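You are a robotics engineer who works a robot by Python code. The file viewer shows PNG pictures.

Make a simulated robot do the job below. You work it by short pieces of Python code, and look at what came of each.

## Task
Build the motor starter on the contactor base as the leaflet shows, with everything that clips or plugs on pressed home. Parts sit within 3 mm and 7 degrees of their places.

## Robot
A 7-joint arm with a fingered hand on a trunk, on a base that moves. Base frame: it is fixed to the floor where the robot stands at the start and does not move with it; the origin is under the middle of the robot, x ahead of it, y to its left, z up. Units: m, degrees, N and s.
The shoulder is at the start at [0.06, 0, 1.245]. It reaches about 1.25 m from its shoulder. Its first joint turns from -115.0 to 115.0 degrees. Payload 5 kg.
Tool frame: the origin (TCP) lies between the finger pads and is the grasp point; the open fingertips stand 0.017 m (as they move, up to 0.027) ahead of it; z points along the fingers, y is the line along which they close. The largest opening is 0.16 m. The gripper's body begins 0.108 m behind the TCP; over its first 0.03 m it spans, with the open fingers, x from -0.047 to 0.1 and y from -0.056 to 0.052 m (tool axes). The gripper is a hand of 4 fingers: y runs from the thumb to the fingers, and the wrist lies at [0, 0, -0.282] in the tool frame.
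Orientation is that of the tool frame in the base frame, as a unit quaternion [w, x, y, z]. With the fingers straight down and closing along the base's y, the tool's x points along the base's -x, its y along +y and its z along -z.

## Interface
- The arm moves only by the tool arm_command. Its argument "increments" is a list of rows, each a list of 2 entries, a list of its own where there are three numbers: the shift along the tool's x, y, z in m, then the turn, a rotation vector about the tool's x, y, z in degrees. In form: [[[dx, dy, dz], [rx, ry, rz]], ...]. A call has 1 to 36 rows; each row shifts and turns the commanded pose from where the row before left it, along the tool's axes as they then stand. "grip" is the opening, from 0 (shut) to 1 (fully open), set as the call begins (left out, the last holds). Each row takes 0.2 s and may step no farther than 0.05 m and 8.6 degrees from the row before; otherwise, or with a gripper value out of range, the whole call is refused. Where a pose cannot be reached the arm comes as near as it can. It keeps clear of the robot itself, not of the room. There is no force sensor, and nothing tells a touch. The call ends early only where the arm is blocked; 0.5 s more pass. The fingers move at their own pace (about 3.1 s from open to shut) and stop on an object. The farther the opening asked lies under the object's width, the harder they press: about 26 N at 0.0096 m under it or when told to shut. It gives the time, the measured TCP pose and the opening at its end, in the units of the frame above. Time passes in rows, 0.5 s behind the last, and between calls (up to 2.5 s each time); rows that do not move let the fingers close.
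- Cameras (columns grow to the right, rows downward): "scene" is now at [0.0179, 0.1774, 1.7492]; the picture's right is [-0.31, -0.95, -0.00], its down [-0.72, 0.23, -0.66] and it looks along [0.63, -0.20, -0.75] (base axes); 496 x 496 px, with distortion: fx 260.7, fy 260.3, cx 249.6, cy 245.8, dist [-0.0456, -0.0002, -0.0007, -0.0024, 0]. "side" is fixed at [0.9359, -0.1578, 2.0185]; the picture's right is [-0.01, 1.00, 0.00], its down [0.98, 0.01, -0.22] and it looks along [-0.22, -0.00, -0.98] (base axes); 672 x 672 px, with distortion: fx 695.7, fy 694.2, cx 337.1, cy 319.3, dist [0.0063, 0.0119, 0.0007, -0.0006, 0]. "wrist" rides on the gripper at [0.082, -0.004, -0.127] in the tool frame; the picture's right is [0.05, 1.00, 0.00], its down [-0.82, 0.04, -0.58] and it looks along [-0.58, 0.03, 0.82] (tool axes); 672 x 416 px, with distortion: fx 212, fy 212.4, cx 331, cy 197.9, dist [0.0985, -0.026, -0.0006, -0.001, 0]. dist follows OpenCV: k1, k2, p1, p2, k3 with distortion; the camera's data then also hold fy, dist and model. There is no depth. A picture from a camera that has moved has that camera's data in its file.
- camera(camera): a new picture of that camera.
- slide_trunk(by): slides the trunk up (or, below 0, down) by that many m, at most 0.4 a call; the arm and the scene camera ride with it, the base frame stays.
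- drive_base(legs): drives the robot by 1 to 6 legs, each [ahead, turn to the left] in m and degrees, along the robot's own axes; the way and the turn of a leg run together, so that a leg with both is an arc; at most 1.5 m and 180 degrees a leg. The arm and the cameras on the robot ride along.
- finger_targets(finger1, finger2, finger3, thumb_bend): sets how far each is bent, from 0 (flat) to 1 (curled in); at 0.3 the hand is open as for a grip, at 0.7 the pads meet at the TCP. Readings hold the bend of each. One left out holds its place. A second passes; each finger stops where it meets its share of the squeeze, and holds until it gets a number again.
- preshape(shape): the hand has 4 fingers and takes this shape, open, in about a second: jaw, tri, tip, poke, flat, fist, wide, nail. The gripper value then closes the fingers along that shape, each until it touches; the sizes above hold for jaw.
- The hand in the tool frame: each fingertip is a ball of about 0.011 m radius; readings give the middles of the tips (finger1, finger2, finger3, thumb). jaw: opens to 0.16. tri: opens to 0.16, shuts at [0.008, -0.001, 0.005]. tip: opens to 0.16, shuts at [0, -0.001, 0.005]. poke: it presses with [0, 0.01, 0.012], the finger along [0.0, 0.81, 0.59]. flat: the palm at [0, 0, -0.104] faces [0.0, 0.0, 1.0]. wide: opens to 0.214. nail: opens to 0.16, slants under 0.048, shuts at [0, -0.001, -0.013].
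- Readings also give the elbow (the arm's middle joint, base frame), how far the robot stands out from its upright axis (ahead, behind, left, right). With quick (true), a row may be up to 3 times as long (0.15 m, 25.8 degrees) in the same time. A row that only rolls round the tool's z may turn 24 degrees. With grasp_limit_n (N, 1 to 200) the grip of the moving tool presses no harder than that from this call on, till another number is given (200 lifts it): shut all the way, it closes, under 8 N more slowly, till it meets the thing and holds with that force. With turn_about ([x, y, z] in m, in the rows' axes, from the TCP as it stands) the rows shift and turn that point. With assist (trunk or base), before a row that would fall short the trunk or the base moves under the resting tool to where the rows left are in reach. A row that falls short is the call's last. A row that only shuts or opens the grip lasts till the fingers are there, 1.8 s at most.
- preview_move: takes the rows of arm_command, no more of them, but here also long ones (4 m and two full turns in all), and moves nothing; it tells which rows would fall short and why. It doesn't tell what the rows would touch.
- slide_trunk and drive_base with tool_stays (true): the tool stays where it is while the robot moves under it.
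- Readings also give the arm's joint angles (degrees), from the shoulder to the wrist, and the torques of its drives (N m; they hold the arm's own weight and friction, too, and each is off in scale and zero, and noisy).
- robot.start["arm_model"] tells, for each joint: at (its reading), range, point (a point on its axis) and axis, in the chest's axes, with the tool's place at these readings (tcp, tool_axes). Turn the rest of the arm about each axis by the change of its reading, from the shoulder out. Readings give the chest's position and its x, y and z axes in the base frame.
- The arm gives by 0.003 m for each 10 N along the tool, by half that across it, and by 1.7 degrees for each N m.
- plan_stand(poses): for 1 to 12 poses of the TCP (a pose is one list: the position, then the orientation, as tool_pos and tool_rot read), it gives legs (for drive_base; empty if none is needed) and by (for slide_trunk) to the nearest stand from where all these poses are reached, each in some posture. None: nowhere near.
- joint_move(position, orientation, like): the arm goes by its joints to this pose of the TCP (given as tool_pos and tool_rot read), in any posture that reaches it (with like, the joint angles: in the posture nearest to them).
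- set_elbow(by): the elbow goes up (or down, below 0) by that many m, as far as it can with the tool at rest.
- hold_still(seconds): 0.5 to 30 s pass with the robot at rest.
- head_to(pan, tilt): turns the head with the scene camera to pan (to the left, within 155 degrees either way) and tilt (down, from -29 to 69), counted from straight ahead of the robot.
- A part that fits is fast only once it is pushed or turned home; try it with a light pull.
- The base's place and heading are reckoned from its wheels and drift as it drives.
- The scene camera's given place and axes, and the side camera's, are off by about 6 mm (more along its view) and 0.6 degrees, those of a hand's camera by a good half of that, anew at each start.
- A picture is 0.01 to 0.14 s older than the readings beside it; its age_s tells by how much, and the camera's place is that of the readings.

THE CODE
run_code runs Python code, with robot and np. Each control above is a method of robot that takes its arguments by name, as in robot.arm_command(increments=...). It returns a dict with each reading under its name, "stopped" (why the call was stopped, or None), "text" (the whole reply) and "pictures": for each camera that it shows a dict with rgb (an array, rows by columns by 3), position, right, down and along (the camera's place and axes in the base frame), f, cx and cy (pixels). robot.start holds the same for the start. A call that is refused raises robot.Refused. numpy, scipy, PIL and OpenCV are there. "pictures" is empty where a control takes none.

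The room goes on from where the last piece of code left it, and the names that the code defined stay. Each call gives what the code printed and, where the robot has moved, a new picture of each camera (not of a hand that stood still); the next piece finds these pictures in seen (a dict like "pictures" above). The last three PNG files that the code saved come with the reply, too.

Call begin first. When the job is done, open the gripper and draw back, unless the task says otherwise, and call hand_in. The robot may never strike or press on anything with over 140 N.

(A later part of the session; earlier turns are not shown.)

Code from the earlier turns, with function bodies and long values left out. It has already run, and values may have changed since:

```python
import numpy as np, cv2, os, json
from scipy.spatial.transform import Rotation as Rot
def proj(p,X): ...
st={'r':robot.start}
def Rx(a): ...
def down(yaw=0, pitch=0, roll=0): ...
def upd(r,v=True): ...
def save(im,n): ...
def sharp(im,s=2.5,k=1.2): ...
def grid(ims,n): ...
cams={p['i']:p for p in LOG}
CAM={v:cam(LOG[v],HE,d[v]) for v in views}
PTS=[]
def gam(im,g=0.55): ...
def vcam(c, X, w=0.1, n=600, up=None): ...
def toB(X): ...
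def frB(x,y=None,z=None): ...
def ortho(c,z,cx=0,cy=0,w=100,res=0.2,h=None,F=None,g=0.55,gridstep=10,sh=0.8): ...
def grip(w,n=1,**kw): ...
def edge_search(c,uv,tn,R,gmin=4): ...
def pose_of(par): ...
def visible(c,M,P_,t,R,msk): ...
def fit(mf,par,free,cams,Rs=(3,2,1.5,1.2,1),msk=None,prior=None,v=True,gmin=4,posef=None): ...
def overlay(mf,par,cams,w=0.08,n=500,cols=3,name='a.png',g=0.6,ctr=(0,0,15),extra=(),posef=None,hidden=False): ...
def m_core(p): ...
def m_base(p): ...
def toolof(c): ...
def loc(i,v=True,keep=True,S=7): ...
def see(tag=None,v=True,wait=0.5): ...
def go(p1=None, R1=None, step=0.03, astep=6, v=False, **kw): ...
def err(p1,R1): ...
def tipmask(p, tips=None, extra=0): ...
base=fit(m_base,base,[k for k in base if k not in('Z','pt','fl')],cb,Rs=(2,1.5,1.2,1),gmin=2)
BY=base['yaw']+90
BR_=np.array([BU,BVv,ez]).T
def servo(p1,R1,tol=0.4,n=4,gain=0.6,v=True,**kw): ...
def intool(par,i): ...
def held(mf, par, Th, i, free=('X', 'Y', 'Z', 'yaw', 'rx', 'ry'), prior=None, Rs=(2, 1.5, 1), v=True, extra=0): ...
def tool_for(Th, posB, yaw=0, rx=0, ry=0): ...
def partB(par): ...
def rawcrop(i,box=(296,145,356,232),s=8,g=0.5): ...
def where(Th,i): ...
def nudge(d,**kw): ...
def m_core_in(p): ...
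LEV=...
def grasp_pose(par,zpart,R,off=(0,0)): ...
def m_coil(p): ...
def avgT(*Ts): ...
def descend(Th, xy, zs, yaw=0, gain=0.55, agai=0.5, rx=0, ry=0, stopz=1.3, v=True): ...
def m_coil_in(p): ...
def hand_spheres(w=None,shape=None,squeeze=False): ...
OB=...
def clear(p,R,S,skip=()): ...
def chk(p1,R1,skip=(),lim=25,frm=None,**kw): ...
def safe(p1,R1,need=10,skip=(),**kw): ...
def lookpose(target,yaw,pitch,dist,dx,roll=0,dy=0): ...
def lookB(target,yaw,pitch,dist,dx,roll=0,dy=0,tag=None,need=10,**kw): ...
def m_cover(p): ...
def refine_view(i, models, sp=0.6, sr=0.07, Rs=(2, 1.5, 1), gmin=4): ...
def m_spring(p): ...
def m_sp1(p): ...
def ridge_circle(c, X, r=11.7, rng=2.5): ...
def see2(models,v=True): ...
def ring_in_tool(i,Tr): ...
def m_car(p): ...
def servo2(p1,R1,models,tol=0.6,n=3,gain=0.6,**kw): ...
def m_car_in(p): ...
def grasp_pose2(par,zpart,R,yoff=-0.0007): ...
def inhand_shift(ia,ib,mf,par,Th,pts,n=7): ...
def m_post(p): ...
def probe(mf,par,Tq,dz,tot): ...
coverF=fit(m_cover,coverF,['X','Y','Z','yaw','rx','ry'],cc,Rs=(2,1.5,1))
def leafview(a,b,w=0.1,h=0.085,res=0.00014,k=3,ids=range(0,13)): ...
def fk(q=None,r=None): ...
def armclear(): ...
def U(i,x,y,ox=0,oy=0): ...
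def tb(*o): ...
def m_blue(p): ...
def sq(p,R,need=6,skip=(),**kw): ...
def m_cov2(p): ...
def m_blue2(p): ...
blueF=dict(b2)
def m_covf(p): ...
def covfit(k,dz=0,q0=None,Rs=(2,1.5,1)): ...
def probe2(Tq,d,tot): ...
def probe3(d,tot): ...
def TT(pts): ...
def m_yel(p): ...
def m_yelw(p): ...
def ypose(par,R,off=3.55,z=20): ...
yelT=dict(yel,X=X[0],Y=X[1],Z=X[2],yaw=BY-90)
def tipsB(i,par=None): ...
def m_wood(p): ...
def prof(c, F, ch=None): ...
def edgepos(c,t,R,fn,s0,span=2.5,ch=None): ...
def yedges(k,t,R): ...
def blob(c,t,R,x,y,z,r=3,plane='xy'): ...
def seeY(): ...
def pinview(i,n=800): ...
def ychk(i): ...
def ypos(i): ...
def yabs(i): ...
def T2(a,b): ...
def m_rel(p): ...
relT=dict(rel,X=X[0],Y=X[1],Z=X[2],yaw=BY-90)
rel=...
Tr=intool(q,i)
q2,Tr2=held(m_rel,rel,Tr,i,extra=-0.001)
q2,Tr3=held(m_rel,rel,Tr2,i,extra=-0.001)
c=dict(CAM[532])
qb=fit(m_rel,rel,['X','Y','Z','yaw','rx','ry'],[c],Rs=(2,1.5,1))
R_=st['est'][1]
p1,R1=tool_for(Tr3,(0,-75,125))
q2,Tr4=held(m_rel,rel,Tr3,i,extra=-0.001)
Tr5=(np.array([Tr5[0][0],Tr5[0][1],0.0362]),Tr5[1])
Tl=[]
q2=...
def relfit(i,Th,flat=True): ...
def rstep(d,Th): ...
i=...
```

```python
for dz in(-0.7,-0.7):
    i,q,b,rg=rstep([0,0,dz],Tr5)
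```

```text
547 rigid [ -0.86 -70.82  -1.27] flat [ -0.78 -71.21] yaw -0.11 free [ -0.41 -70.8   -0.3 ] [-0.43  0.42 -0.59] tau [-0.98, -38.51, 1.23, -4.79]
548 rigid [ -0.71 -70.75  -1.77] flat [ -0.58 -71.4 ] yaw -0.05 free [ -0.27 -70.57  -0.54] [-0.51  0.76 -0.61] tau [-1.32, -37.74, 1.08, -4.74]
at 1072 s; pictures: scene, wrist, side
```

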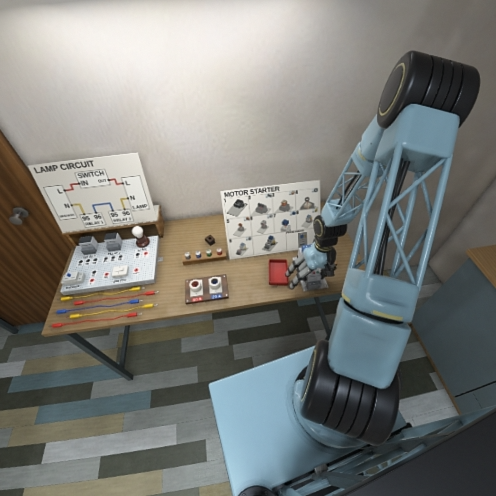

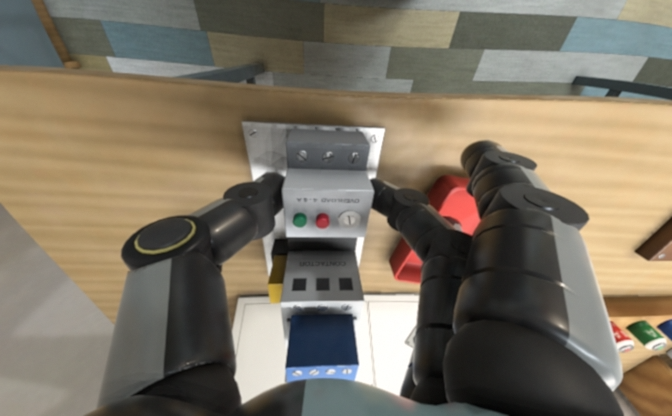

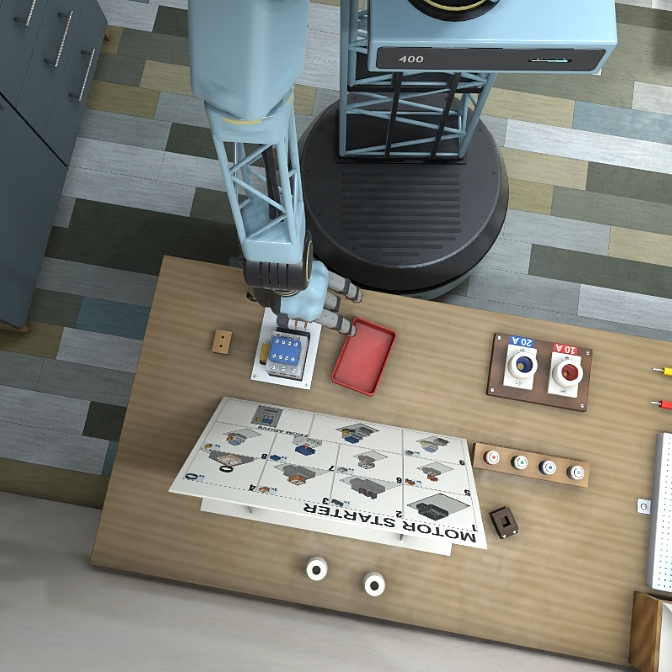

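```python
i,q,b,rg=rstep([0.3,0,-0.7],Tr5)
i,q,b,rg=rstep([0.0,2,0],Tr5)
ims=[ortho(CAM[k],0,0,-118,110,0.1,h=40,gridstep=0,g=1.2) for k in(546,i)]
save(grid(ims,1),'a.png')
```

```text
549 rigid [ -0.08 -70.79  -1.84] flat [ -0.27 -71.41] yaw 0.10 free [  0.17 -70.62  -0.32] [-0.44  0.83 -0.6 ] tau [-1.26, -36.0, -0.62, -4.81]
550 rigid [ -0.37 -69.12  -2.17] flat [ -0.38 -69.96] yaw -0.08 free [ -0.31 -68.83  -0.61] [-0.44  1.01 -0.36] tau [-2.19, -36.66, 1.58, -5.32]
at 1075 s; pictures: scene, wrist, side, a.png
```

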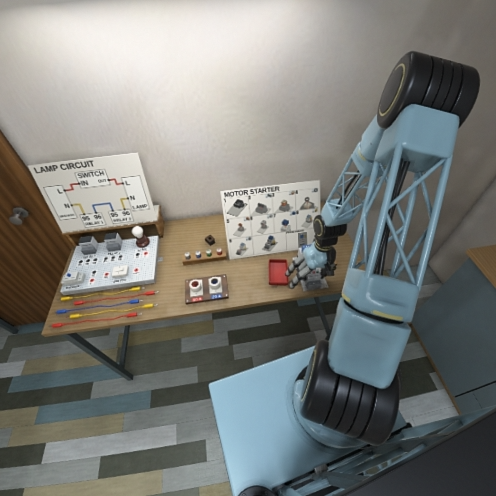

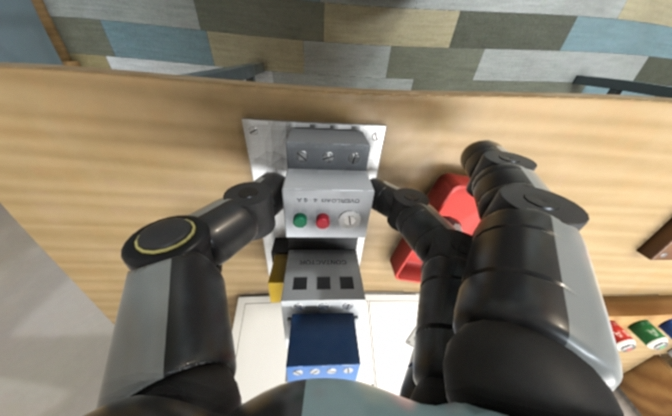

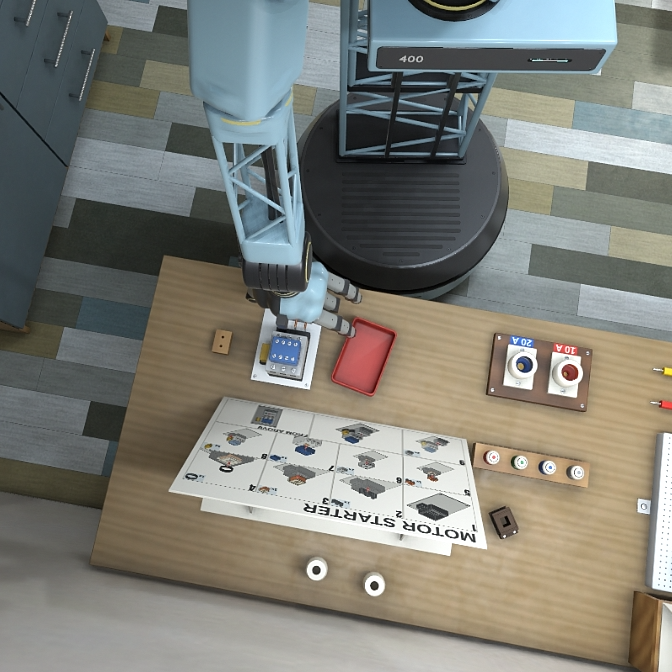

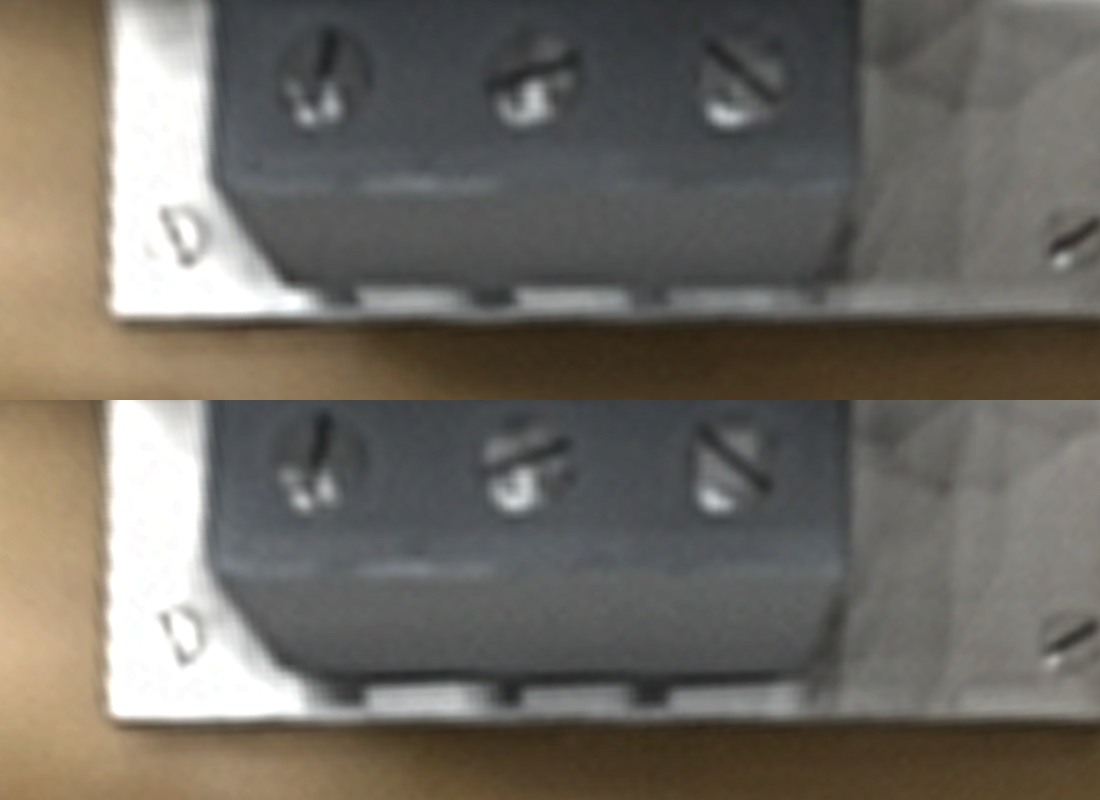

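```python
def rstep(d,Th):
    if np.any(d): nudge(d)
    i=see(v=False);q,b,a,rg=relfit(i,Th);_,b2,a2,_=relfit(i,Th,False)
    print(i,'rigid',rg.round(2),'flat',b[:2].round(2),'yaw %.2f'%a[0],'free',b2.round(2),a2.round(2),'tau',st['r']['joint torques'][:4]);return i,b,b2,rg
ex=-0.35;ycmd=-69.0;lag=0
for k,dy in enumerate((2,2,1.5,1.5,1.5,1.5)):
    i,b,b2,rg=rstep([-0.5*ex,dy,0.7 if k==0 else 0],Tr5);ex=0.6*b[0]+0.4*b2[0];ycmd+=dy;print('    lag %.2f'%(ycmd-b2[1]))
    if ycmd-b2[1]>1.6: break
```

```text
551 rigid [ -0.42 -68.02  -1.99] flat [ -0.5  -68.84] yaw 0.04 free [ -0.03 -67.96  -0.59] [-0.53  0.75 -0.74] tau [-1.1, -37.55, 0.5, -4.37]
    lag 0.96
552 rigid [  0.37 -65.4   -1.99] flat [  0.26 -66.2 ] yaw 0.07 free [  0.85 -65.42  -0.67] [-0.6   0.55 -0.88] tau [-1.12, -37.95, 1.38, -4.82]
    lag 0.42
553 rigid [ -0.64 -62.78  -1.77] flat [ -0.73 -63.43] yaw -0.06 free [ -0.19 -62.74  -0.38] [-0.6   0.67 -0.78] tau [-2.02, -37.86, 1.09, -4.83]
    lag -0.76
554 rigid [ -0.79 -62.06  -1.65] flat [ -0.94 -62.64] yaw -0.01 free [ -0.2  -62.03  -0.16] [-0.71  0.76 -0.87] tau [-1.61, -36.81, 1.47, -3.98]
    lag 0.03
555 rigid [  0.35 -61.9   -2.31] flat [  0.33 -62.76] yaw -0.04 free [  0.88 -61.92  -0.88] [-0.68  0.58 -0.9 ] tau [-1.39, -37.8, 0.74, -5.19]
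    lag 1.42
556 rigid [ -0.88 -59.73  -1.51] flat [ -1.   -60.25] yaw -0.06 free [ -0.36 -59.72  -0.15] [-0.66  0.65 -0.84] tau [-0.72, -38.46, 1.35, -5.3]
    lag 0.72
at 1081 s; pictures: scene, wrist, side
```

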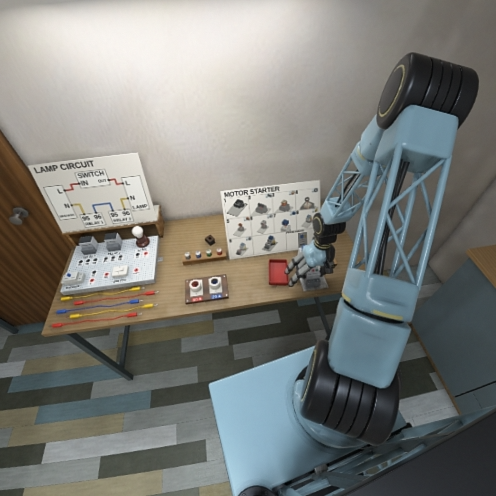

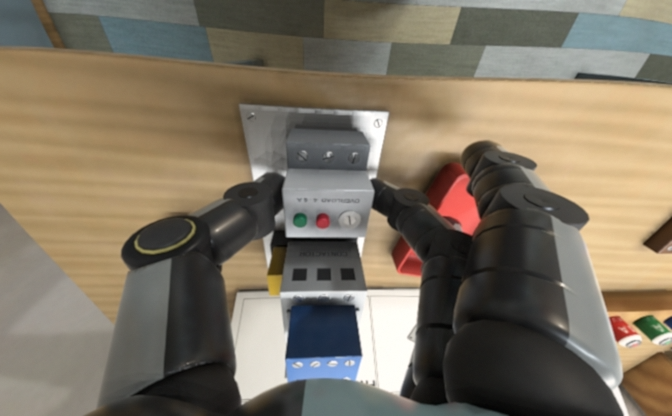

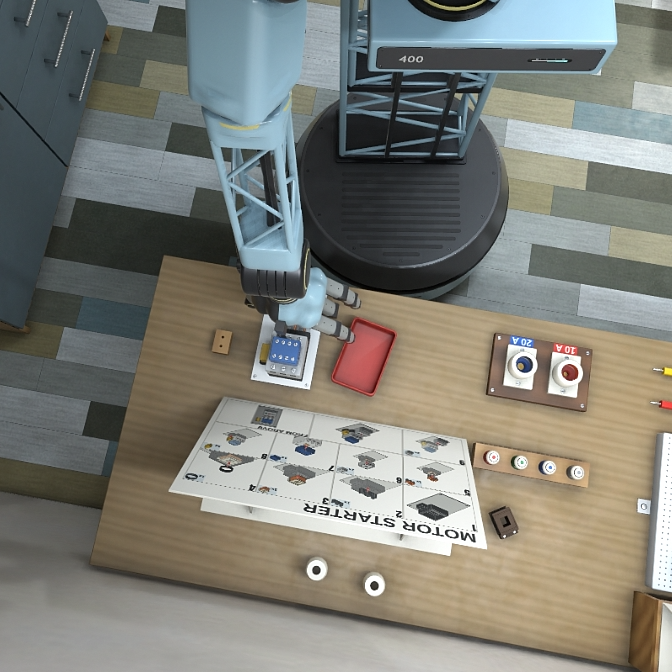

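```python
for k,dy in enumerate((2,2,2,2,1.5,1.5,1)):
    i,b,b2,rg=rstep([-0.25*ex,dy,0],Tr5);ex=0.6*b[0]+0.4*b2[0];ycmd+=dy;print('    lag %.2f'%(ycmd-b2[1]))
    if ycmd-b2[1]>2.0: break
```

```text
557 rigid [  0.25 -58.43  -1.82] flat [  0.08 -59.1 ] yaw 0.08 free [  0.72 -58.41  -0.48] [-0.6   0.6  -0.91] tau [-1.83, -38.88, 1.65, -5.08]
    lag 1.41
558 rigid [  0.88 -56.24  -1.35] flat [  0.66 -56.68] yaw 0.07 free [  1.34 -56.2   -0.12] [-0.57  0.6  -0.82] tau [-1.75, -38.02, 0.9, -5.72]
    lag 1.20
559 rigid [  0.86 -52.87  -2.11] flat [  0.81 -53.72] yaw 0.08 free [  1.45 -52.86  -0.87] [-0.7   0.57 -1.04] tau [-1.33, -39.08, 1.61, -5.59]
    lag -0.14
560 rigid [  0.48 -52.53  -2.02] flat [  0.64 -53.38] yaw -0.24 free [  1.08 -52.46  -0.76] [-0.86  0.67 -0.81] tau [-2.52, -37.87, 1.84, -5.54]
    lag 1.46
561 rigid [ -1.07 -51.11  -2.01] flat [ -1.11 -51.94] yaw 0.04 free [ -0.61 -51.09  -0.67] [-0.61  0.68 -0.82] tau [-1.21, -37.4, 1.22, -6.61]
    lag 1.59
562 rigid [  0.41 -49.16  -2.23] flat [  0.45 -50.07] yaw -0.06 free [  1.   -49.18  -0.9 ] [-0.74  0.66 -1.07] tau [-1.35, -37.6, 1.38, -5.21]
    lag 1.18
563 rigid [  0.57 -48.91  -1.98] flat [  0.74 -49.86] yaw 0.05 free [  1.15 -49.04  -0.78] [-0.53  0.48 -0.83] tau [-3.34, -37.87, 3.43, -7.6]
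    lag 2.04
at 1088 s; pictures: scene, wrist, side
```

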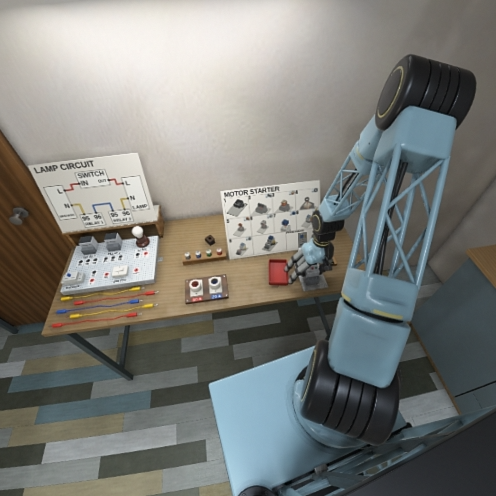

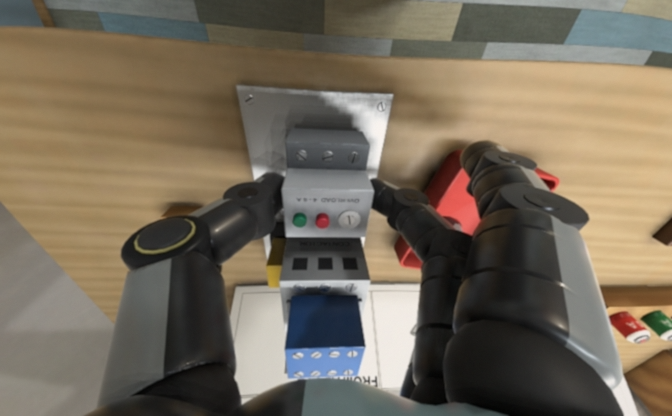

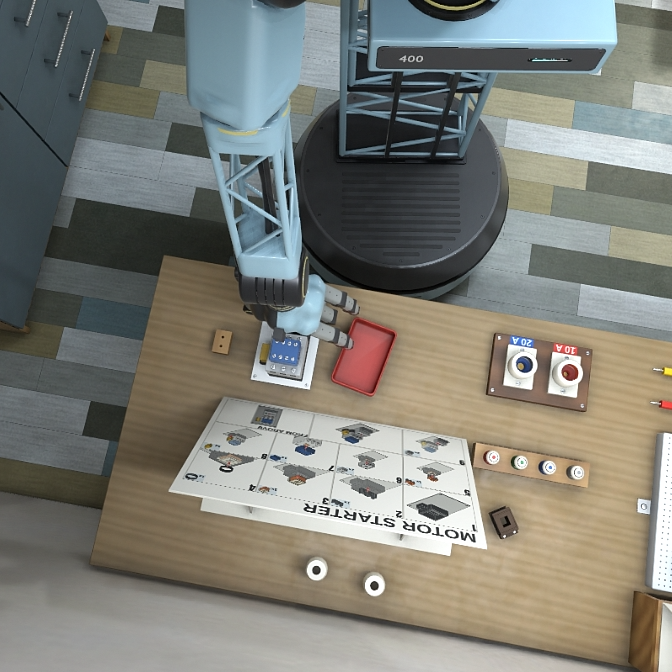

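```python
grip(0.0,2,grasp_limit_n=26)
for dy in(0.8,0.8,0.8,0.8):
    i,b,b2,rg=rstep([-0.1,dy,0],Tr5);ycmd+=dy;print('    lag %.2f'%(ycmd-b2[1]),'wrist tau',st['r']['joint torques'][4:])
```

```text
w 0.0479 [[0.0294, 0.0953, 0.0041], [-0.0002, 0.0344, 0.0055], [-0.0296, 0.0953, 0.0047], [0.0008, -0.036, 0.0049]] None
564 rigid [ -0.58 -49.84  -2.43] flat [ -0.1  -50.91] yaw 0.03 free [  0.16 -49.98  -1.15] [-0.5   0.4  -0.87] tau [-2.99, -38.77, 3.93, -8.22]
    lag 3.78 wrist tau [0.62, -2.74, -0.36]
565 rigid [ -0.55 -49.79  -2.44] flat [ -0.18 -50.87] yaw 0.10 free [  0.17 -50.01  -1.13] [-0.48  0.32 -0.9 ] tau [-2.9, -39.56, 4.43, -9.1]
    lag 4.61 wrist tau [0.4, -3.65, -0.33]
566 rigid [ -0.6  -49.79  -2.36] flat [ -0.12 -50.91] yaw 0.11 free [  0.2  -49.98  -0.89] [-0.5   0.57 -0.9 ] tau [-3.17, -40.27, 5.03, -10.25]
    lag 5.38 wrist tau [0.46, -3.76, -0.46]
567 rigid [  0.32 -49.32  -2.08] flat [  0.59 -50.26] yaw -0.01 free [  1.15 -49.59  -0.48] [-0.63  0.56 -1.01] tau [-3.79, -41.33, 5.48, -11.41]
    lag 5.79 wrist tau [0.35, -4.73, -0.46]
at 1092 s; pictures: scene, wrist, side
```

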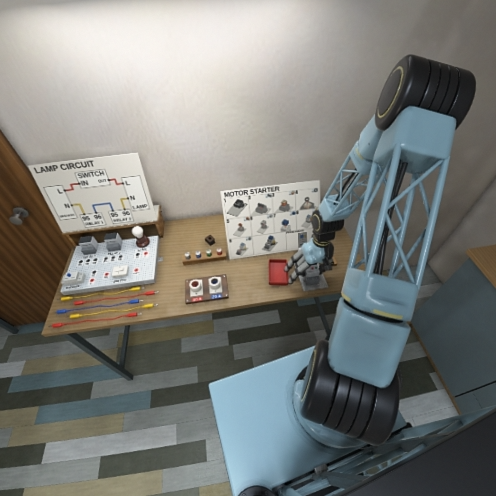

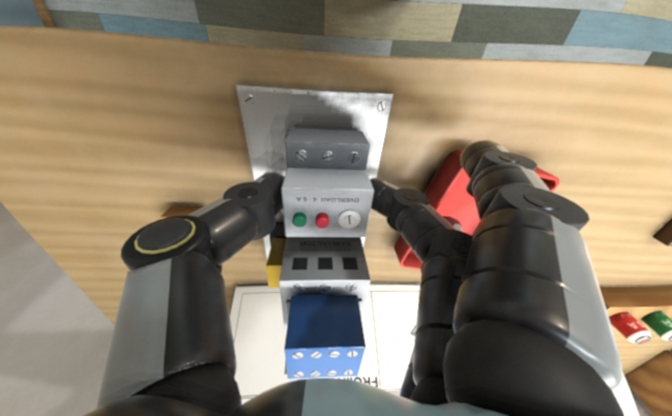

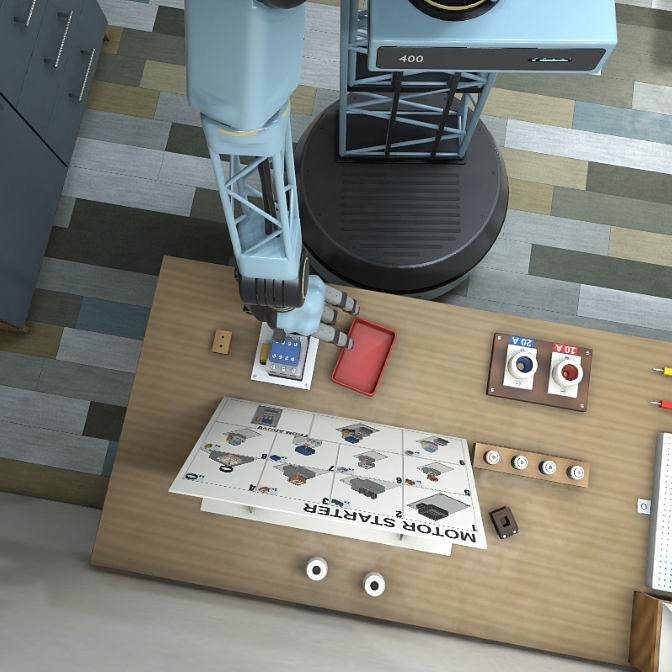

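```python
def m_plate(p): return dict(boxes=[(p['px0'],p['px1'],p['py0'],p['py1'],-0.01,0)])
def relmask(k,q):
    c=tipmask(k);m=c['mask'];t,R=pose_of(q)
    P_=np.array([[sx*29.5,y,z] for sx in(-1,1) for y,z in((2,0),(2,58),(-40,58),(-58,31),(-58,-1))])/1000
    cv2.fillConvexPoly(m,cv2.convexHull(proj(c,t+P_@R.T).astype(np.int32)),0);return c
for k in range(550,568): print(k,sum(k in q.obs for q in PTS),end=' | ')
print()
# direct picture measure: shift of the fixed scene around the relay (plate corners, cover windows) relative to the relay itself
def edgeB(c,fn,s0,span=2.5): return edgepos(c,frB(0,0,0),BR_,fn,s0,span)
def relmeas(k):
    c=CAM[k]
    pl=edgeB(c,lambda a,b:(a,-116+8*b,0),-44);pr=edgeB(c,lambda a,b:(a,-116+8*b,0),59.3);pf=edgeB(c,lambda a,b:(5+35*b,a,0),-128.4)
    q,b,a,rg=relfit(k,Tr5)
    print(k,'plate l r f',pl,pr,pf,'relay rel. plate x %.2f y %.2f yaw %.2f'%(b[0]-((pl+pr)/2-7.62),b[1]-(pf+128.38),a[0]))
for k in range(556,568): relmeas(k)
```

```text
550 0 | 551 0 | 552 0 | 553 0 | 554 0 | 555 0 | 556 0 | 557 0 | 558 0 | 559 0 | 560 0 | 561 0 | 562 0 | 563 0 | 564 0 | 565 0 | 566 0 | 567 0 | 
556 plate l r f -44.6 58.4 -129.7 relay rel. plate x -0.28 y -58.93 yaw -0.06
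557 plate l r f -43.75 59.05 -130.4 relay rel. plate x 0.05 y -57.08 yaw 0.08
558 plate l r f -43.6 59.5 -130.05 relay rel. plate x 0.33 y -55.01 yaw 0.07
559 plate l r f -43.05 59.6 -129.3 relay rel. plate x 0.15 y -52.80 yaw 0.08
560 plate l r f -43.25 59.4 -130.2 relay rel. plate x 0.18 y -51.56 yaw -0.24
561 plate l r f -44.9 57.8 -129.9 relay rel. plate x 0.06 y -50.42 yaw 0.04
562 plate l r f -43.45 59.1 -129.75 relay rel. plate x 0.24 y -48.70 yaw -0.06
563 plate l r f -43.4 59.2 -129.8 relay rel. plate x 0.46 y -48.44 yaw 0.05
564 plate l r f -44.35 58.1 -130.55 relay rel. plate x 0.65 y -48.74 yaw 0.03
565 plate l r f -44.3 58.15 -130.55 relay rel. plate x 0.52 y -48.70 yaw 0.10
566 plate l r f -44.3 58.1 -130.55 relay rel. plate x 0.60 y -48.74 yaw 0.11
567 plate l r f -43.7 59.0 -130.25 relay rel. plate x 0.56 y -48.39 yaw -0.01
at 1092 s; pictures: none, as the robot has not moved
```

```python
def rs2(d):
    if np.any(d): nudge(d)
    i=see(v=False);relmeas(i);print('     tau2,4,6',np.array(st['r']['joint torques'])[[1,3,5]]);return i
for dy in(1.0,-3,-2.2,-1.2):
    i=rs2([0,dy,0]);ycmd+=dy;print('     ycmd %.1f'%ycmd)
for k in range(5):
    t6=np.mean([upd(robot.hold_still(seconds=0.5),False)['joint torques'][5] for _ in range(2)]);print('tau6 %.2f'%t6)
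    if t6>0.95: break
    i=rs2([0,-0.5,0]);ycmd-=0.5;print('     ycmd %.1f'%ycmd)
```

```text
568 plate l r f -43.75 58.9 -130.3 relay rel. plate x 0.58 y -48.45 yaw -0.04
     tau2,4,6 [-43.09 -12.83  -5.7 ]
     ycmd -42.8
569 plate l r f -43.75 58.85 -130.3 relay rel. plate x 0.61 y -48.39 yaw -0.04
     tau2,4,6 [-39.94  -8.86  -3.29]
     ycmd -45.8
570 plate l r f -43.5 58.85 -129.85 relay rel. plate x 0.60 y -48.52 yaw 0.11
     tau2,4,6 [-38.06  -5.65  -0.82]
     ycmd -48.0
571 plate l r f -43.45 58.85 -129.8 relay rel. plate x 0.68 y -48.52 yaw -0.05
     tau2,4,6 [-37.89  -3.31   0.21]
     ycmd -49.2
tau6 0.30
572 plate l r f -43.45 58.9 -129.85 relay rel. plate x 0.63 y -48.56 yaw 0.03
     tau2,4,6 [-37.73  -4.35   0.25]
     ycmd -49.7
tau6 0.29
573 plate l r f -44.15 58.6 -130.35 relay rel. plate x 0.30 y -48.37 yaw 0.19
     tau2,4,6 [-37.19  -2.22   1.51]
     ycmd -50.2
tau6 1.46
at 1100 s; pictures: scene, wrist, side
```

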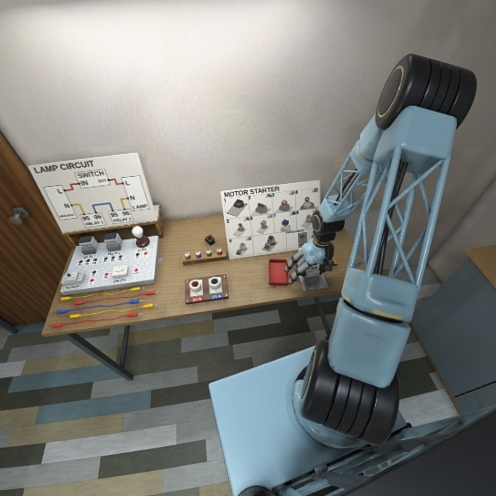

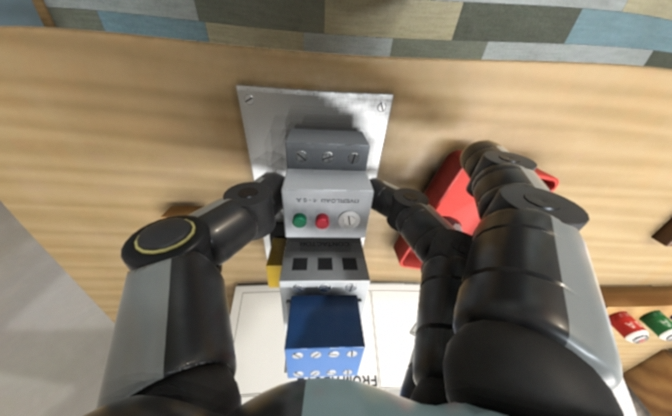

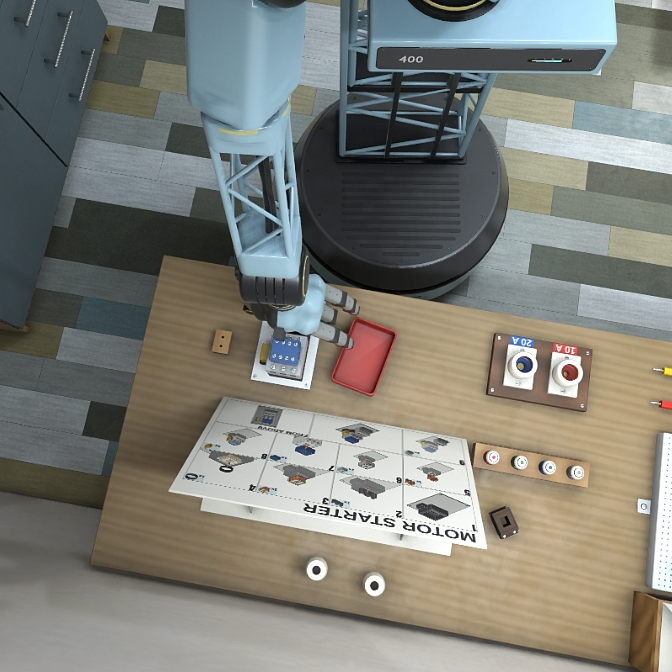

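```python
i=rs2([0,1.9,0]);grip(0.057,3);grip(0.072,3);i=rs2([0,0,0])
OB['relay']=((0,-76.7,29),(27,28,30),0)
print(chk(st['est'][0]+[0,0,0.08],st['est'][1]))
nudge([0,-2,30],step=0.008);nudge([0,-5,70],step=0.02);i=see();IF=[i]
```

```text
574 plate l r f -43.8 58.95 -129.7 relay rel. plate x 0.44 y -48.31 yaw 0.05
     tau2,4,6 [-38.18  -4.01  -0.33]
w 0.0573 [[0.0306, 0.1237, -0.0136], [-0.0005, 0.0395, 0.0071], [-0.0303, 0.1228, -0.0125], [0.0001, -0.0414, 0.0043]] None
w 0.071 [[0.03, 0.1236, -0.0147], [-0.001, 0.0462, 0.0065], [-0.0308, 0.1252, -0.0154], [-0.0001, -0.048, 0.0037]] None
575 plate l r f -43.95 58.75 -129.1 relay rel. plate x 0.10 y -48.31 yaw -0.49
     tau2,4,6 [-38.13  -5.8    0.04]
{'table': (21, 2), 'tray': (24, 3), 'blue': (24, 3), 'front': (16, 2), 'relay': (8, 2)}
pic 576 n 59 / 59 med 0.09 d [ 0.5 -0.4 -0. ] sd [0.11 0.13 0.19] tcp B [  0.09 -76.35 133.58]
at 1108 s; pictures: scene, wrist, side
```

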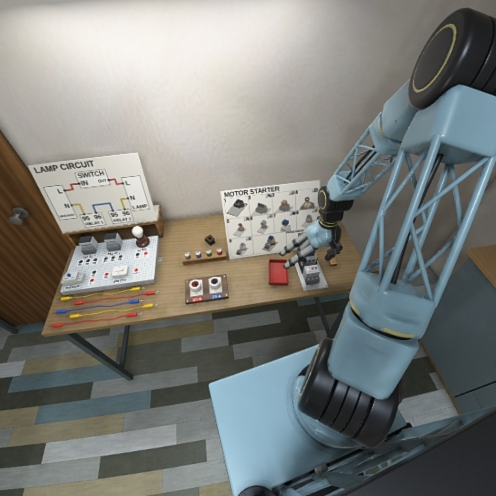

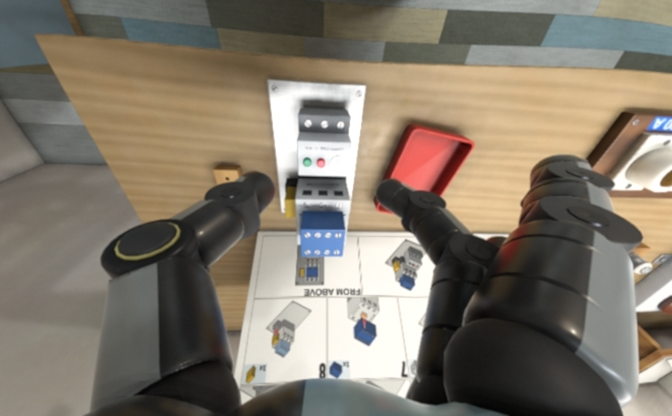

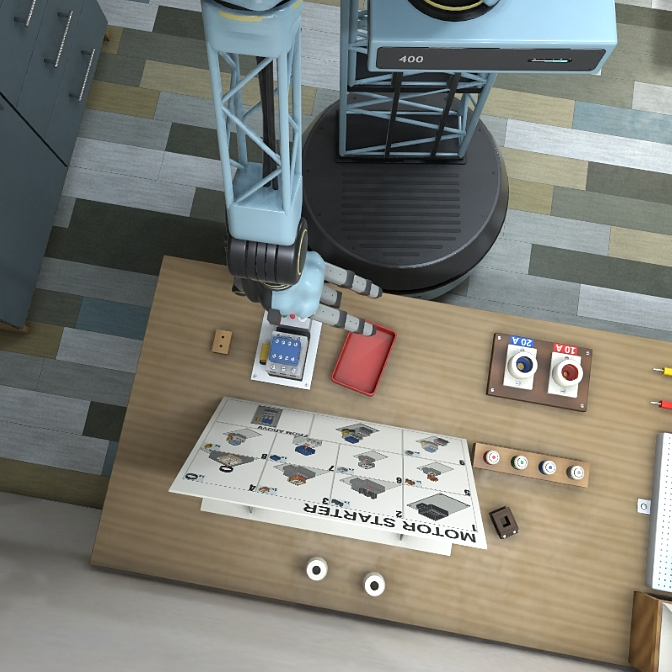

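```python
grip(0.11,4)
safe(frB(40,-50,170),down(BY+30,5),need=15)
for args in [((10,-45,45),45,18,85,45),((20,-45,35),78,28,65,55)]:
    p_,R_=lookpose(*args);c=chk(p_,R_);print(toB(p_).round(),c)
    safe(p_,R_,need=14,astep=4);i=see();IF.append(i);print(st['r']['joint angles'],st['r']['elbow'])
cams=[tipmask(k) for k in IF]
relF=fit(m_rel,relT,['X','Y','Z','yaw','rx','ry'],cams,Rs=(2,1.5,1));partB(relF)
bF=fit(m_blue,blueF,['X','Y','Z','yaw','rx','ry'],cams,Rs=(2,1.5,1));partB(bF)
cF=fit(m_covf,coverF,['X','Y','Z','yaw','rx','ry'],cams[1:],Rs=(1.5,1));partB(cF)
save(grid([np.ascontiguousarray(sharp(gam(vcam(CAM[k],frB(5,-35,45),0.19,800,up=np.array([0,0,1.]))['rgb'],0.7),3,0.7)) for k in IF[1:]],2),'a.png')
overlay(m_rel,relT,cams[1:],w=0.19,n=800,cols=2,ctr=(5,14,45),g=0.7,name='b.png',extra=[(m_blue,blueF,(0,255,255)),(m_covf,coverF,(0,255,0)),(m_yel,yelT,(255,0,0))]);
```

```text
w 0.1073 [[0.03, 0.1236, -0.0147], [-0.0004, 0.0647, 0.0073], [-0.0308, 0.1252, -0.0154], [0.0001, -0.0665, 0.0041]] None
[ -2. -33. 140.] {}
pic 577 n 72 / 74 med 0.09 d [-0.2  0.  -0.3] sd [0.09 0.12 0.14] tcp B [ -1.97 -34.19 140.38]
[70.2, 40.1, 43.0, 126.4, -29.9, 18.3, -133.8] [0.3759, -0.3144, 1.6063]
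[  2. -41. 118.] {'blue': (-3, 2)}
Traceback (most recent call last):
  File "code192", line 5, in <module>
    safe(p_,R_,need=14,astep=4);i=see();IF.append(i);print(st['r']['joint angles'],st['r']['elbow'])
    ~~~~^^^^^^^^^^^^^^^^^^^^^^^
  File "code54", line 46, in safe
    if c: raise RuntimeError('too close %s'%c)
          ^^^^^^^^^^^^^^^^^^^^^^^^^^^^^^^^^^^^
RuntimeError: too close {'blue': (-3, 2)}
at 1113 s; pictures: scene, wrist, side
```

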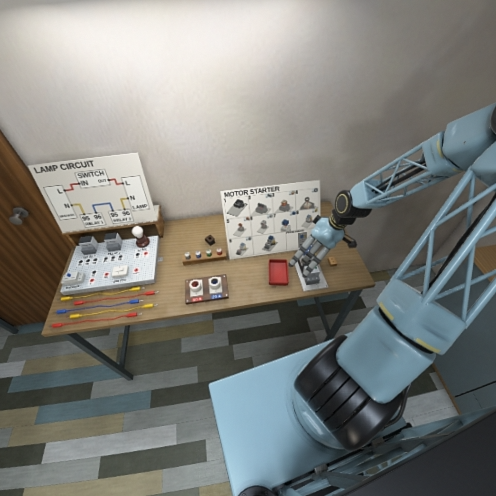

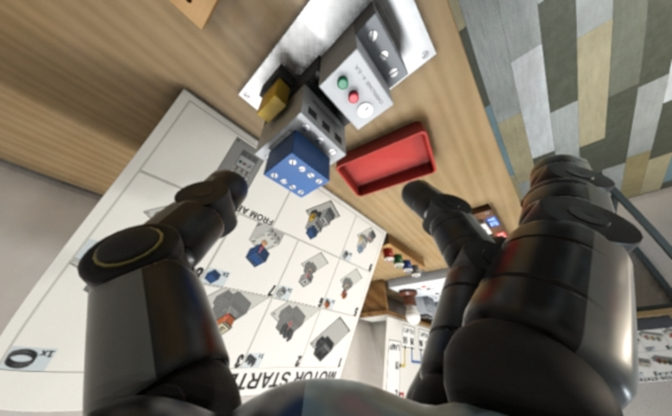

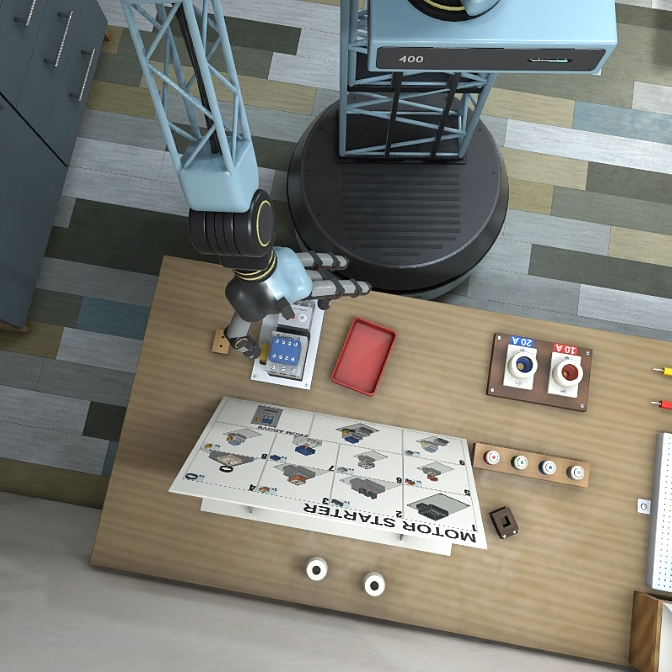

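```python
safe(frB(70,-45,150),down(BY+60,20),need=15,astep=4)
p_,R_=frB(72,-48,88),down(BY+78,22);print(chk(p_,R_));safe(p_,R_,need=14,astep=4);i=see();IF.append(i);print(st['r']['joint angles'],st['r']['elbow'])
cams=[tipmask(k) for k in IF]
relF=fit(m_rel,relT,['X','Y','Z','yaw','rx','ry'],cams,Rs=(2,1.5,1));partB(relF)
bF=fit(m_blue,blueF,['X','Y','Z','yaw','rx','ry'],cams,Rs=(2,1.5,1));partB(bF)
cF=fit(m_covf,coverF,['X','Y','Z','yaw','rx','ry'],cams[1:],Rs=(1.5,1));partB(cF)
save(grid([np.ascontiguousarray(sharp(gam(vcam(CAM[k],frB(5,-35,45),0.19,800,up=np.array([0,0,1.]))['rgb'],0.7),3,0.7)) for k in IF[1:]],2),'a.png')
overlay(m_rel,relT,cams[1:],w=0.19,n=800,cols=2,ctr=(5,14,45),g=0.7,name='b.png',extra=[(m_blue,blueF,(0,255,255)),(m_covf,coverF,(0,255,0)),(m_yel,yelT,(255,0,0))]);
```

```text
{}
pic 578 n 20 / 23 med 0.13 d [ 0.4  0.5 -0. ] sd [0.15 0.1  0.15] tcp B [ 71.43 -48.01  86.64]
[86.9, 62.9, 57.9, 114.0, -45.9, 42.5, -164.1] [0.2951, -0.4513, 1.4467]
X=712.03(0.05) Y=-233.98(0.07) Z=825.80(0.08) yaw=-98.90(0.07) rx=-0.08(0.07) ry=0.11(0.08)
  res [(436, 0.2), (570, 0.21), (423, 0.26)]
  part in B [ -0.4  -49.45  -0.8 ] yaw,rx,ry [ 0.2  -0.08  0.11]
X=760.79(0.07) Y=-242.10(0.06) Z=902.60(0.05) yaw=-99.17(0.11) rx=-0.18(0.11) ry=-0.01(0.12)
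  res [(382, 0.13), (441, 0.18), (427, 0.24)]
  part in B [-0.1  -0.02 76.  ] yaw,rx,ry [-0.06 -0.18 -0.01]
X=760.86(0.08) Y=-241.75(0.10) Z=857.00(0.10) yaw=-98.92(0.08) rx=-0.25(0.09) ry=-0.04(0.13)
  res [(384, 0.18), (366, 0.22)]
  part in B [-0.46 -0.   30.4 ] yaw,rx,ry [ 0.19 -0.25 -0.04]
at 1117 s; pictures: scene, wrist, side, a.png, b.png
```

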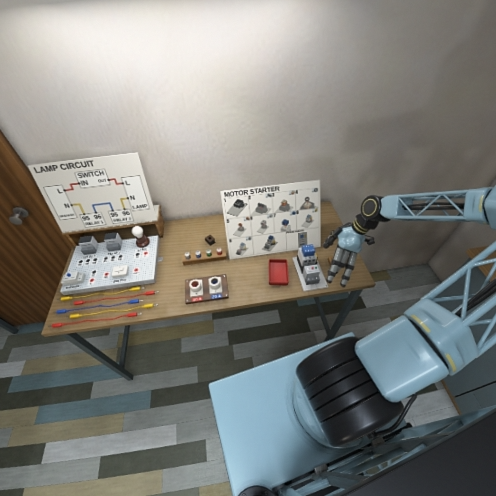

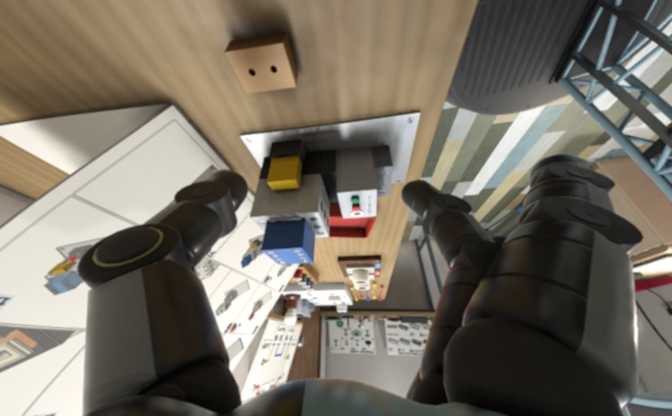

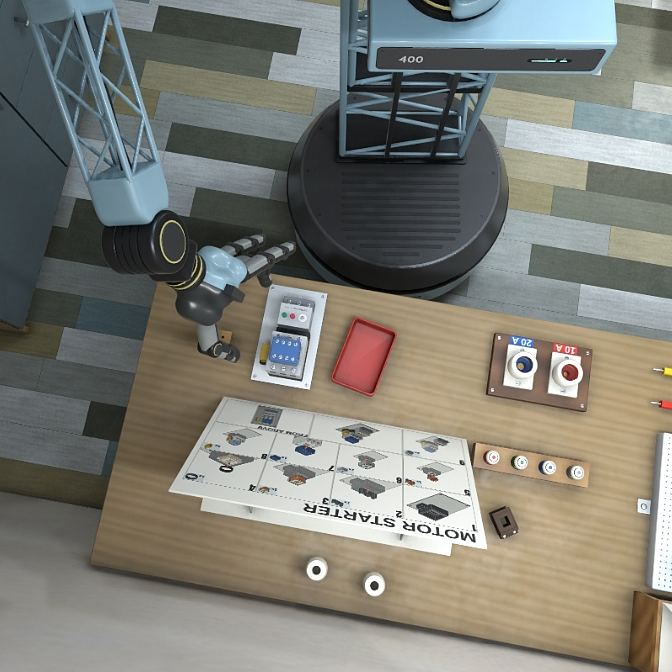

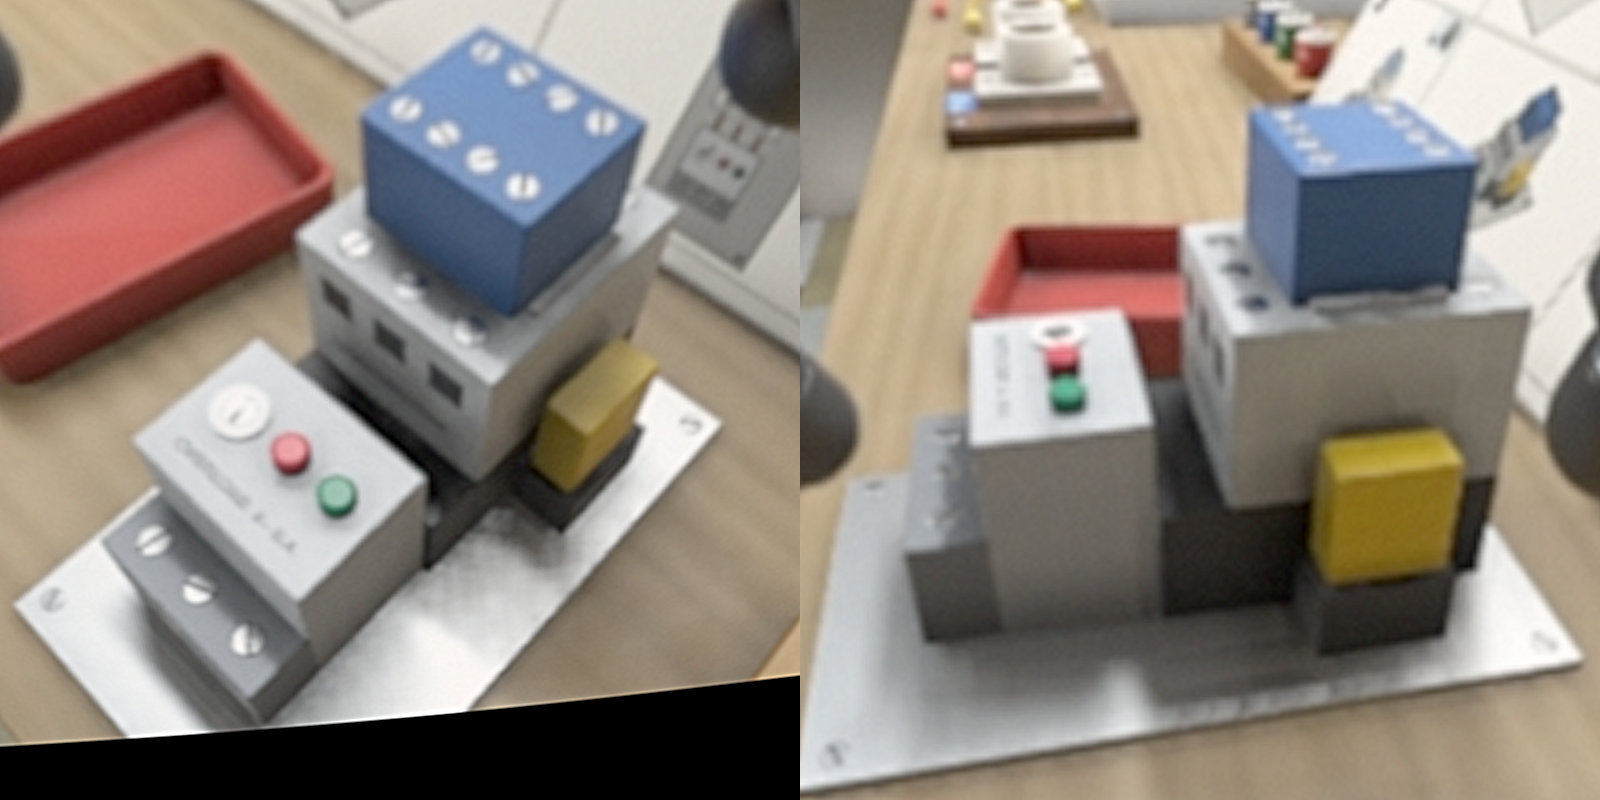

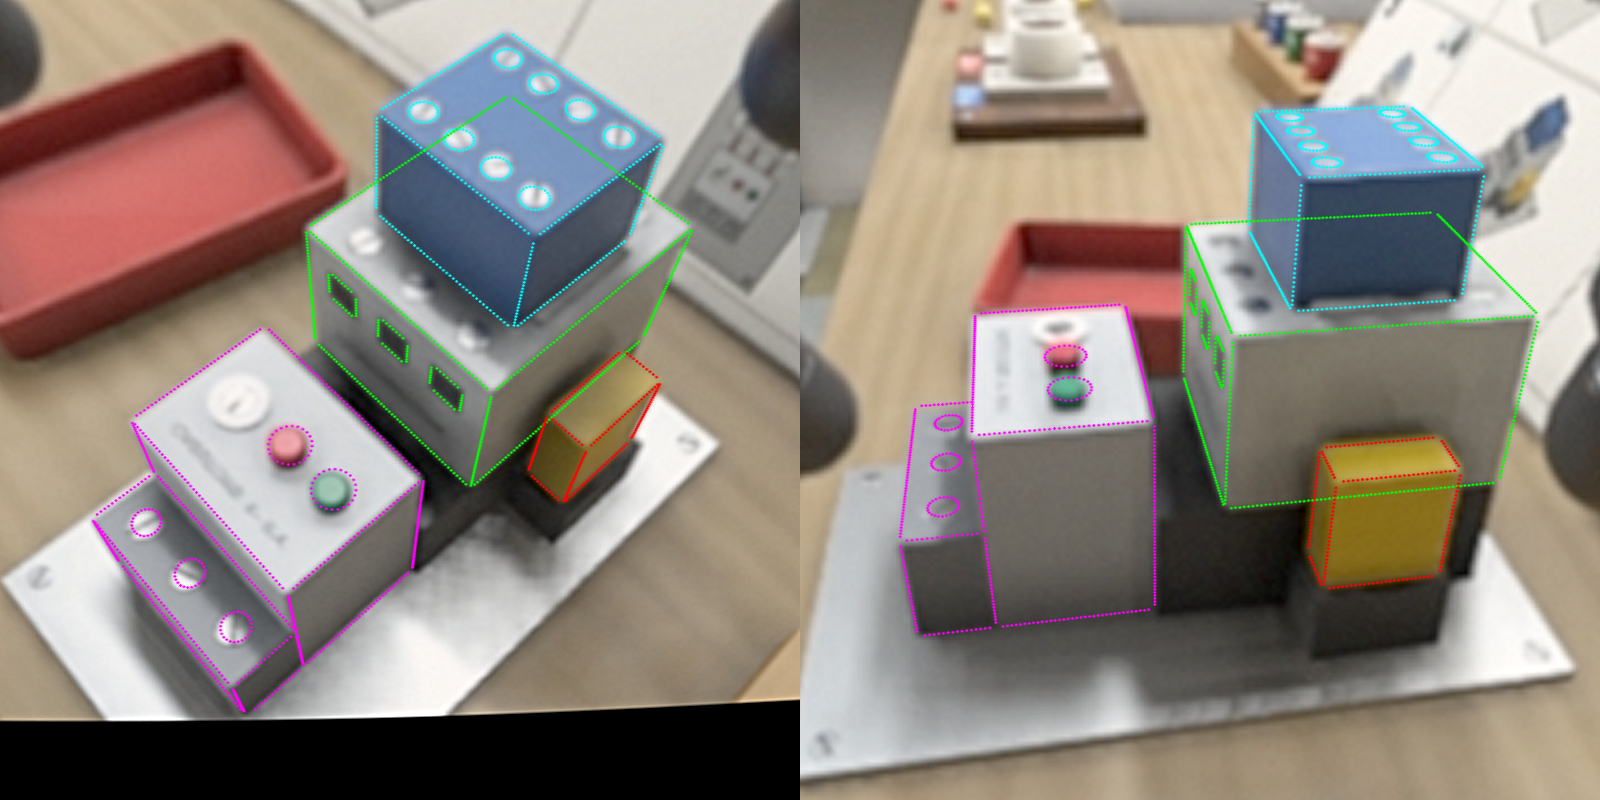

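```python
safe(frB(75,-45,175),down(BY+55,10),need=14,astep=4);safe(frB(30,-20,185),down(BY+0,0),need=14,astep=4)
r=upd(robot.set_elbow(by=0.2),False);print(r['joint angles']);st['est']=None;i=see();grip(0.062,5)
Rb=down(BY-0.2,0)@Rx(1.9*LEV);pg=grasp_pose(blueF,19,Rb)+BR_@np.array([0.1,0.1,0])/1000
safe(pg+[0,0,0.04],Rb,need=14);print(chk(pg,Rb))
servo(pg+[0,0,0.015],Rb,tol=0.8,n=2);servo(pg,Rb,tol=0.45,n=4)
grip(0.048,3);tot=np.zeros(3);tot,i=probe3([0,0,0],tot);print(st['r']['joint torques'],st['r']['joint angles'])
```

```text
[40.4, 30.0, 14.6, 117.5, -13.1, 33.9, -97.7]
pic 579 n 63 / 65 med 0.12 d [ 0.5  0.6 -0.4] sd [0.13 0.15 0.12] tcp B [ 30.64 -20.17 186.15]
w 0.0626 [[0.0298, 0.1231, -0.0124], [0.0006, 0.0412, 0.0056], [-0.0308, 0.1252, -0.0154], [-0.0004, -0.0437, 0.0033]] None
{'base': (11, 2), 'blue': (9, 1)}
pic 580   err B mm [-0.42 -0.55  0.47] deg [ 0.17 -0.15 -0.24]
pic 581   err B mm [-0.34  0.22  0.1 ] deg [-0.22  0.2   0.07]
w 0.0485 [[0.0302, 0.1251, -0.015], [0.0002, 0.0344, 0.0054], [-0.0308, 0.1252, -0.0154], [-0.0003, -0.0354, 0.0049]] None
582 cmd [0. 0. 0.] tcp [  0.     0.07 100.06] tau2 -39.41 blue [ 0.23 -0.16 76.8 ] cover [-0.06  0.68 29.08] -0.25 tcp-blue 23.27
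[-1.89, -39.41, 0.98, -8.29, 0.28, -0.05, -0.48] [36.8, 39.5, 13.5, 115.5, -14.4, 27.3, -94.0]
at 1132 s; pictures: scene, wrist, side
```

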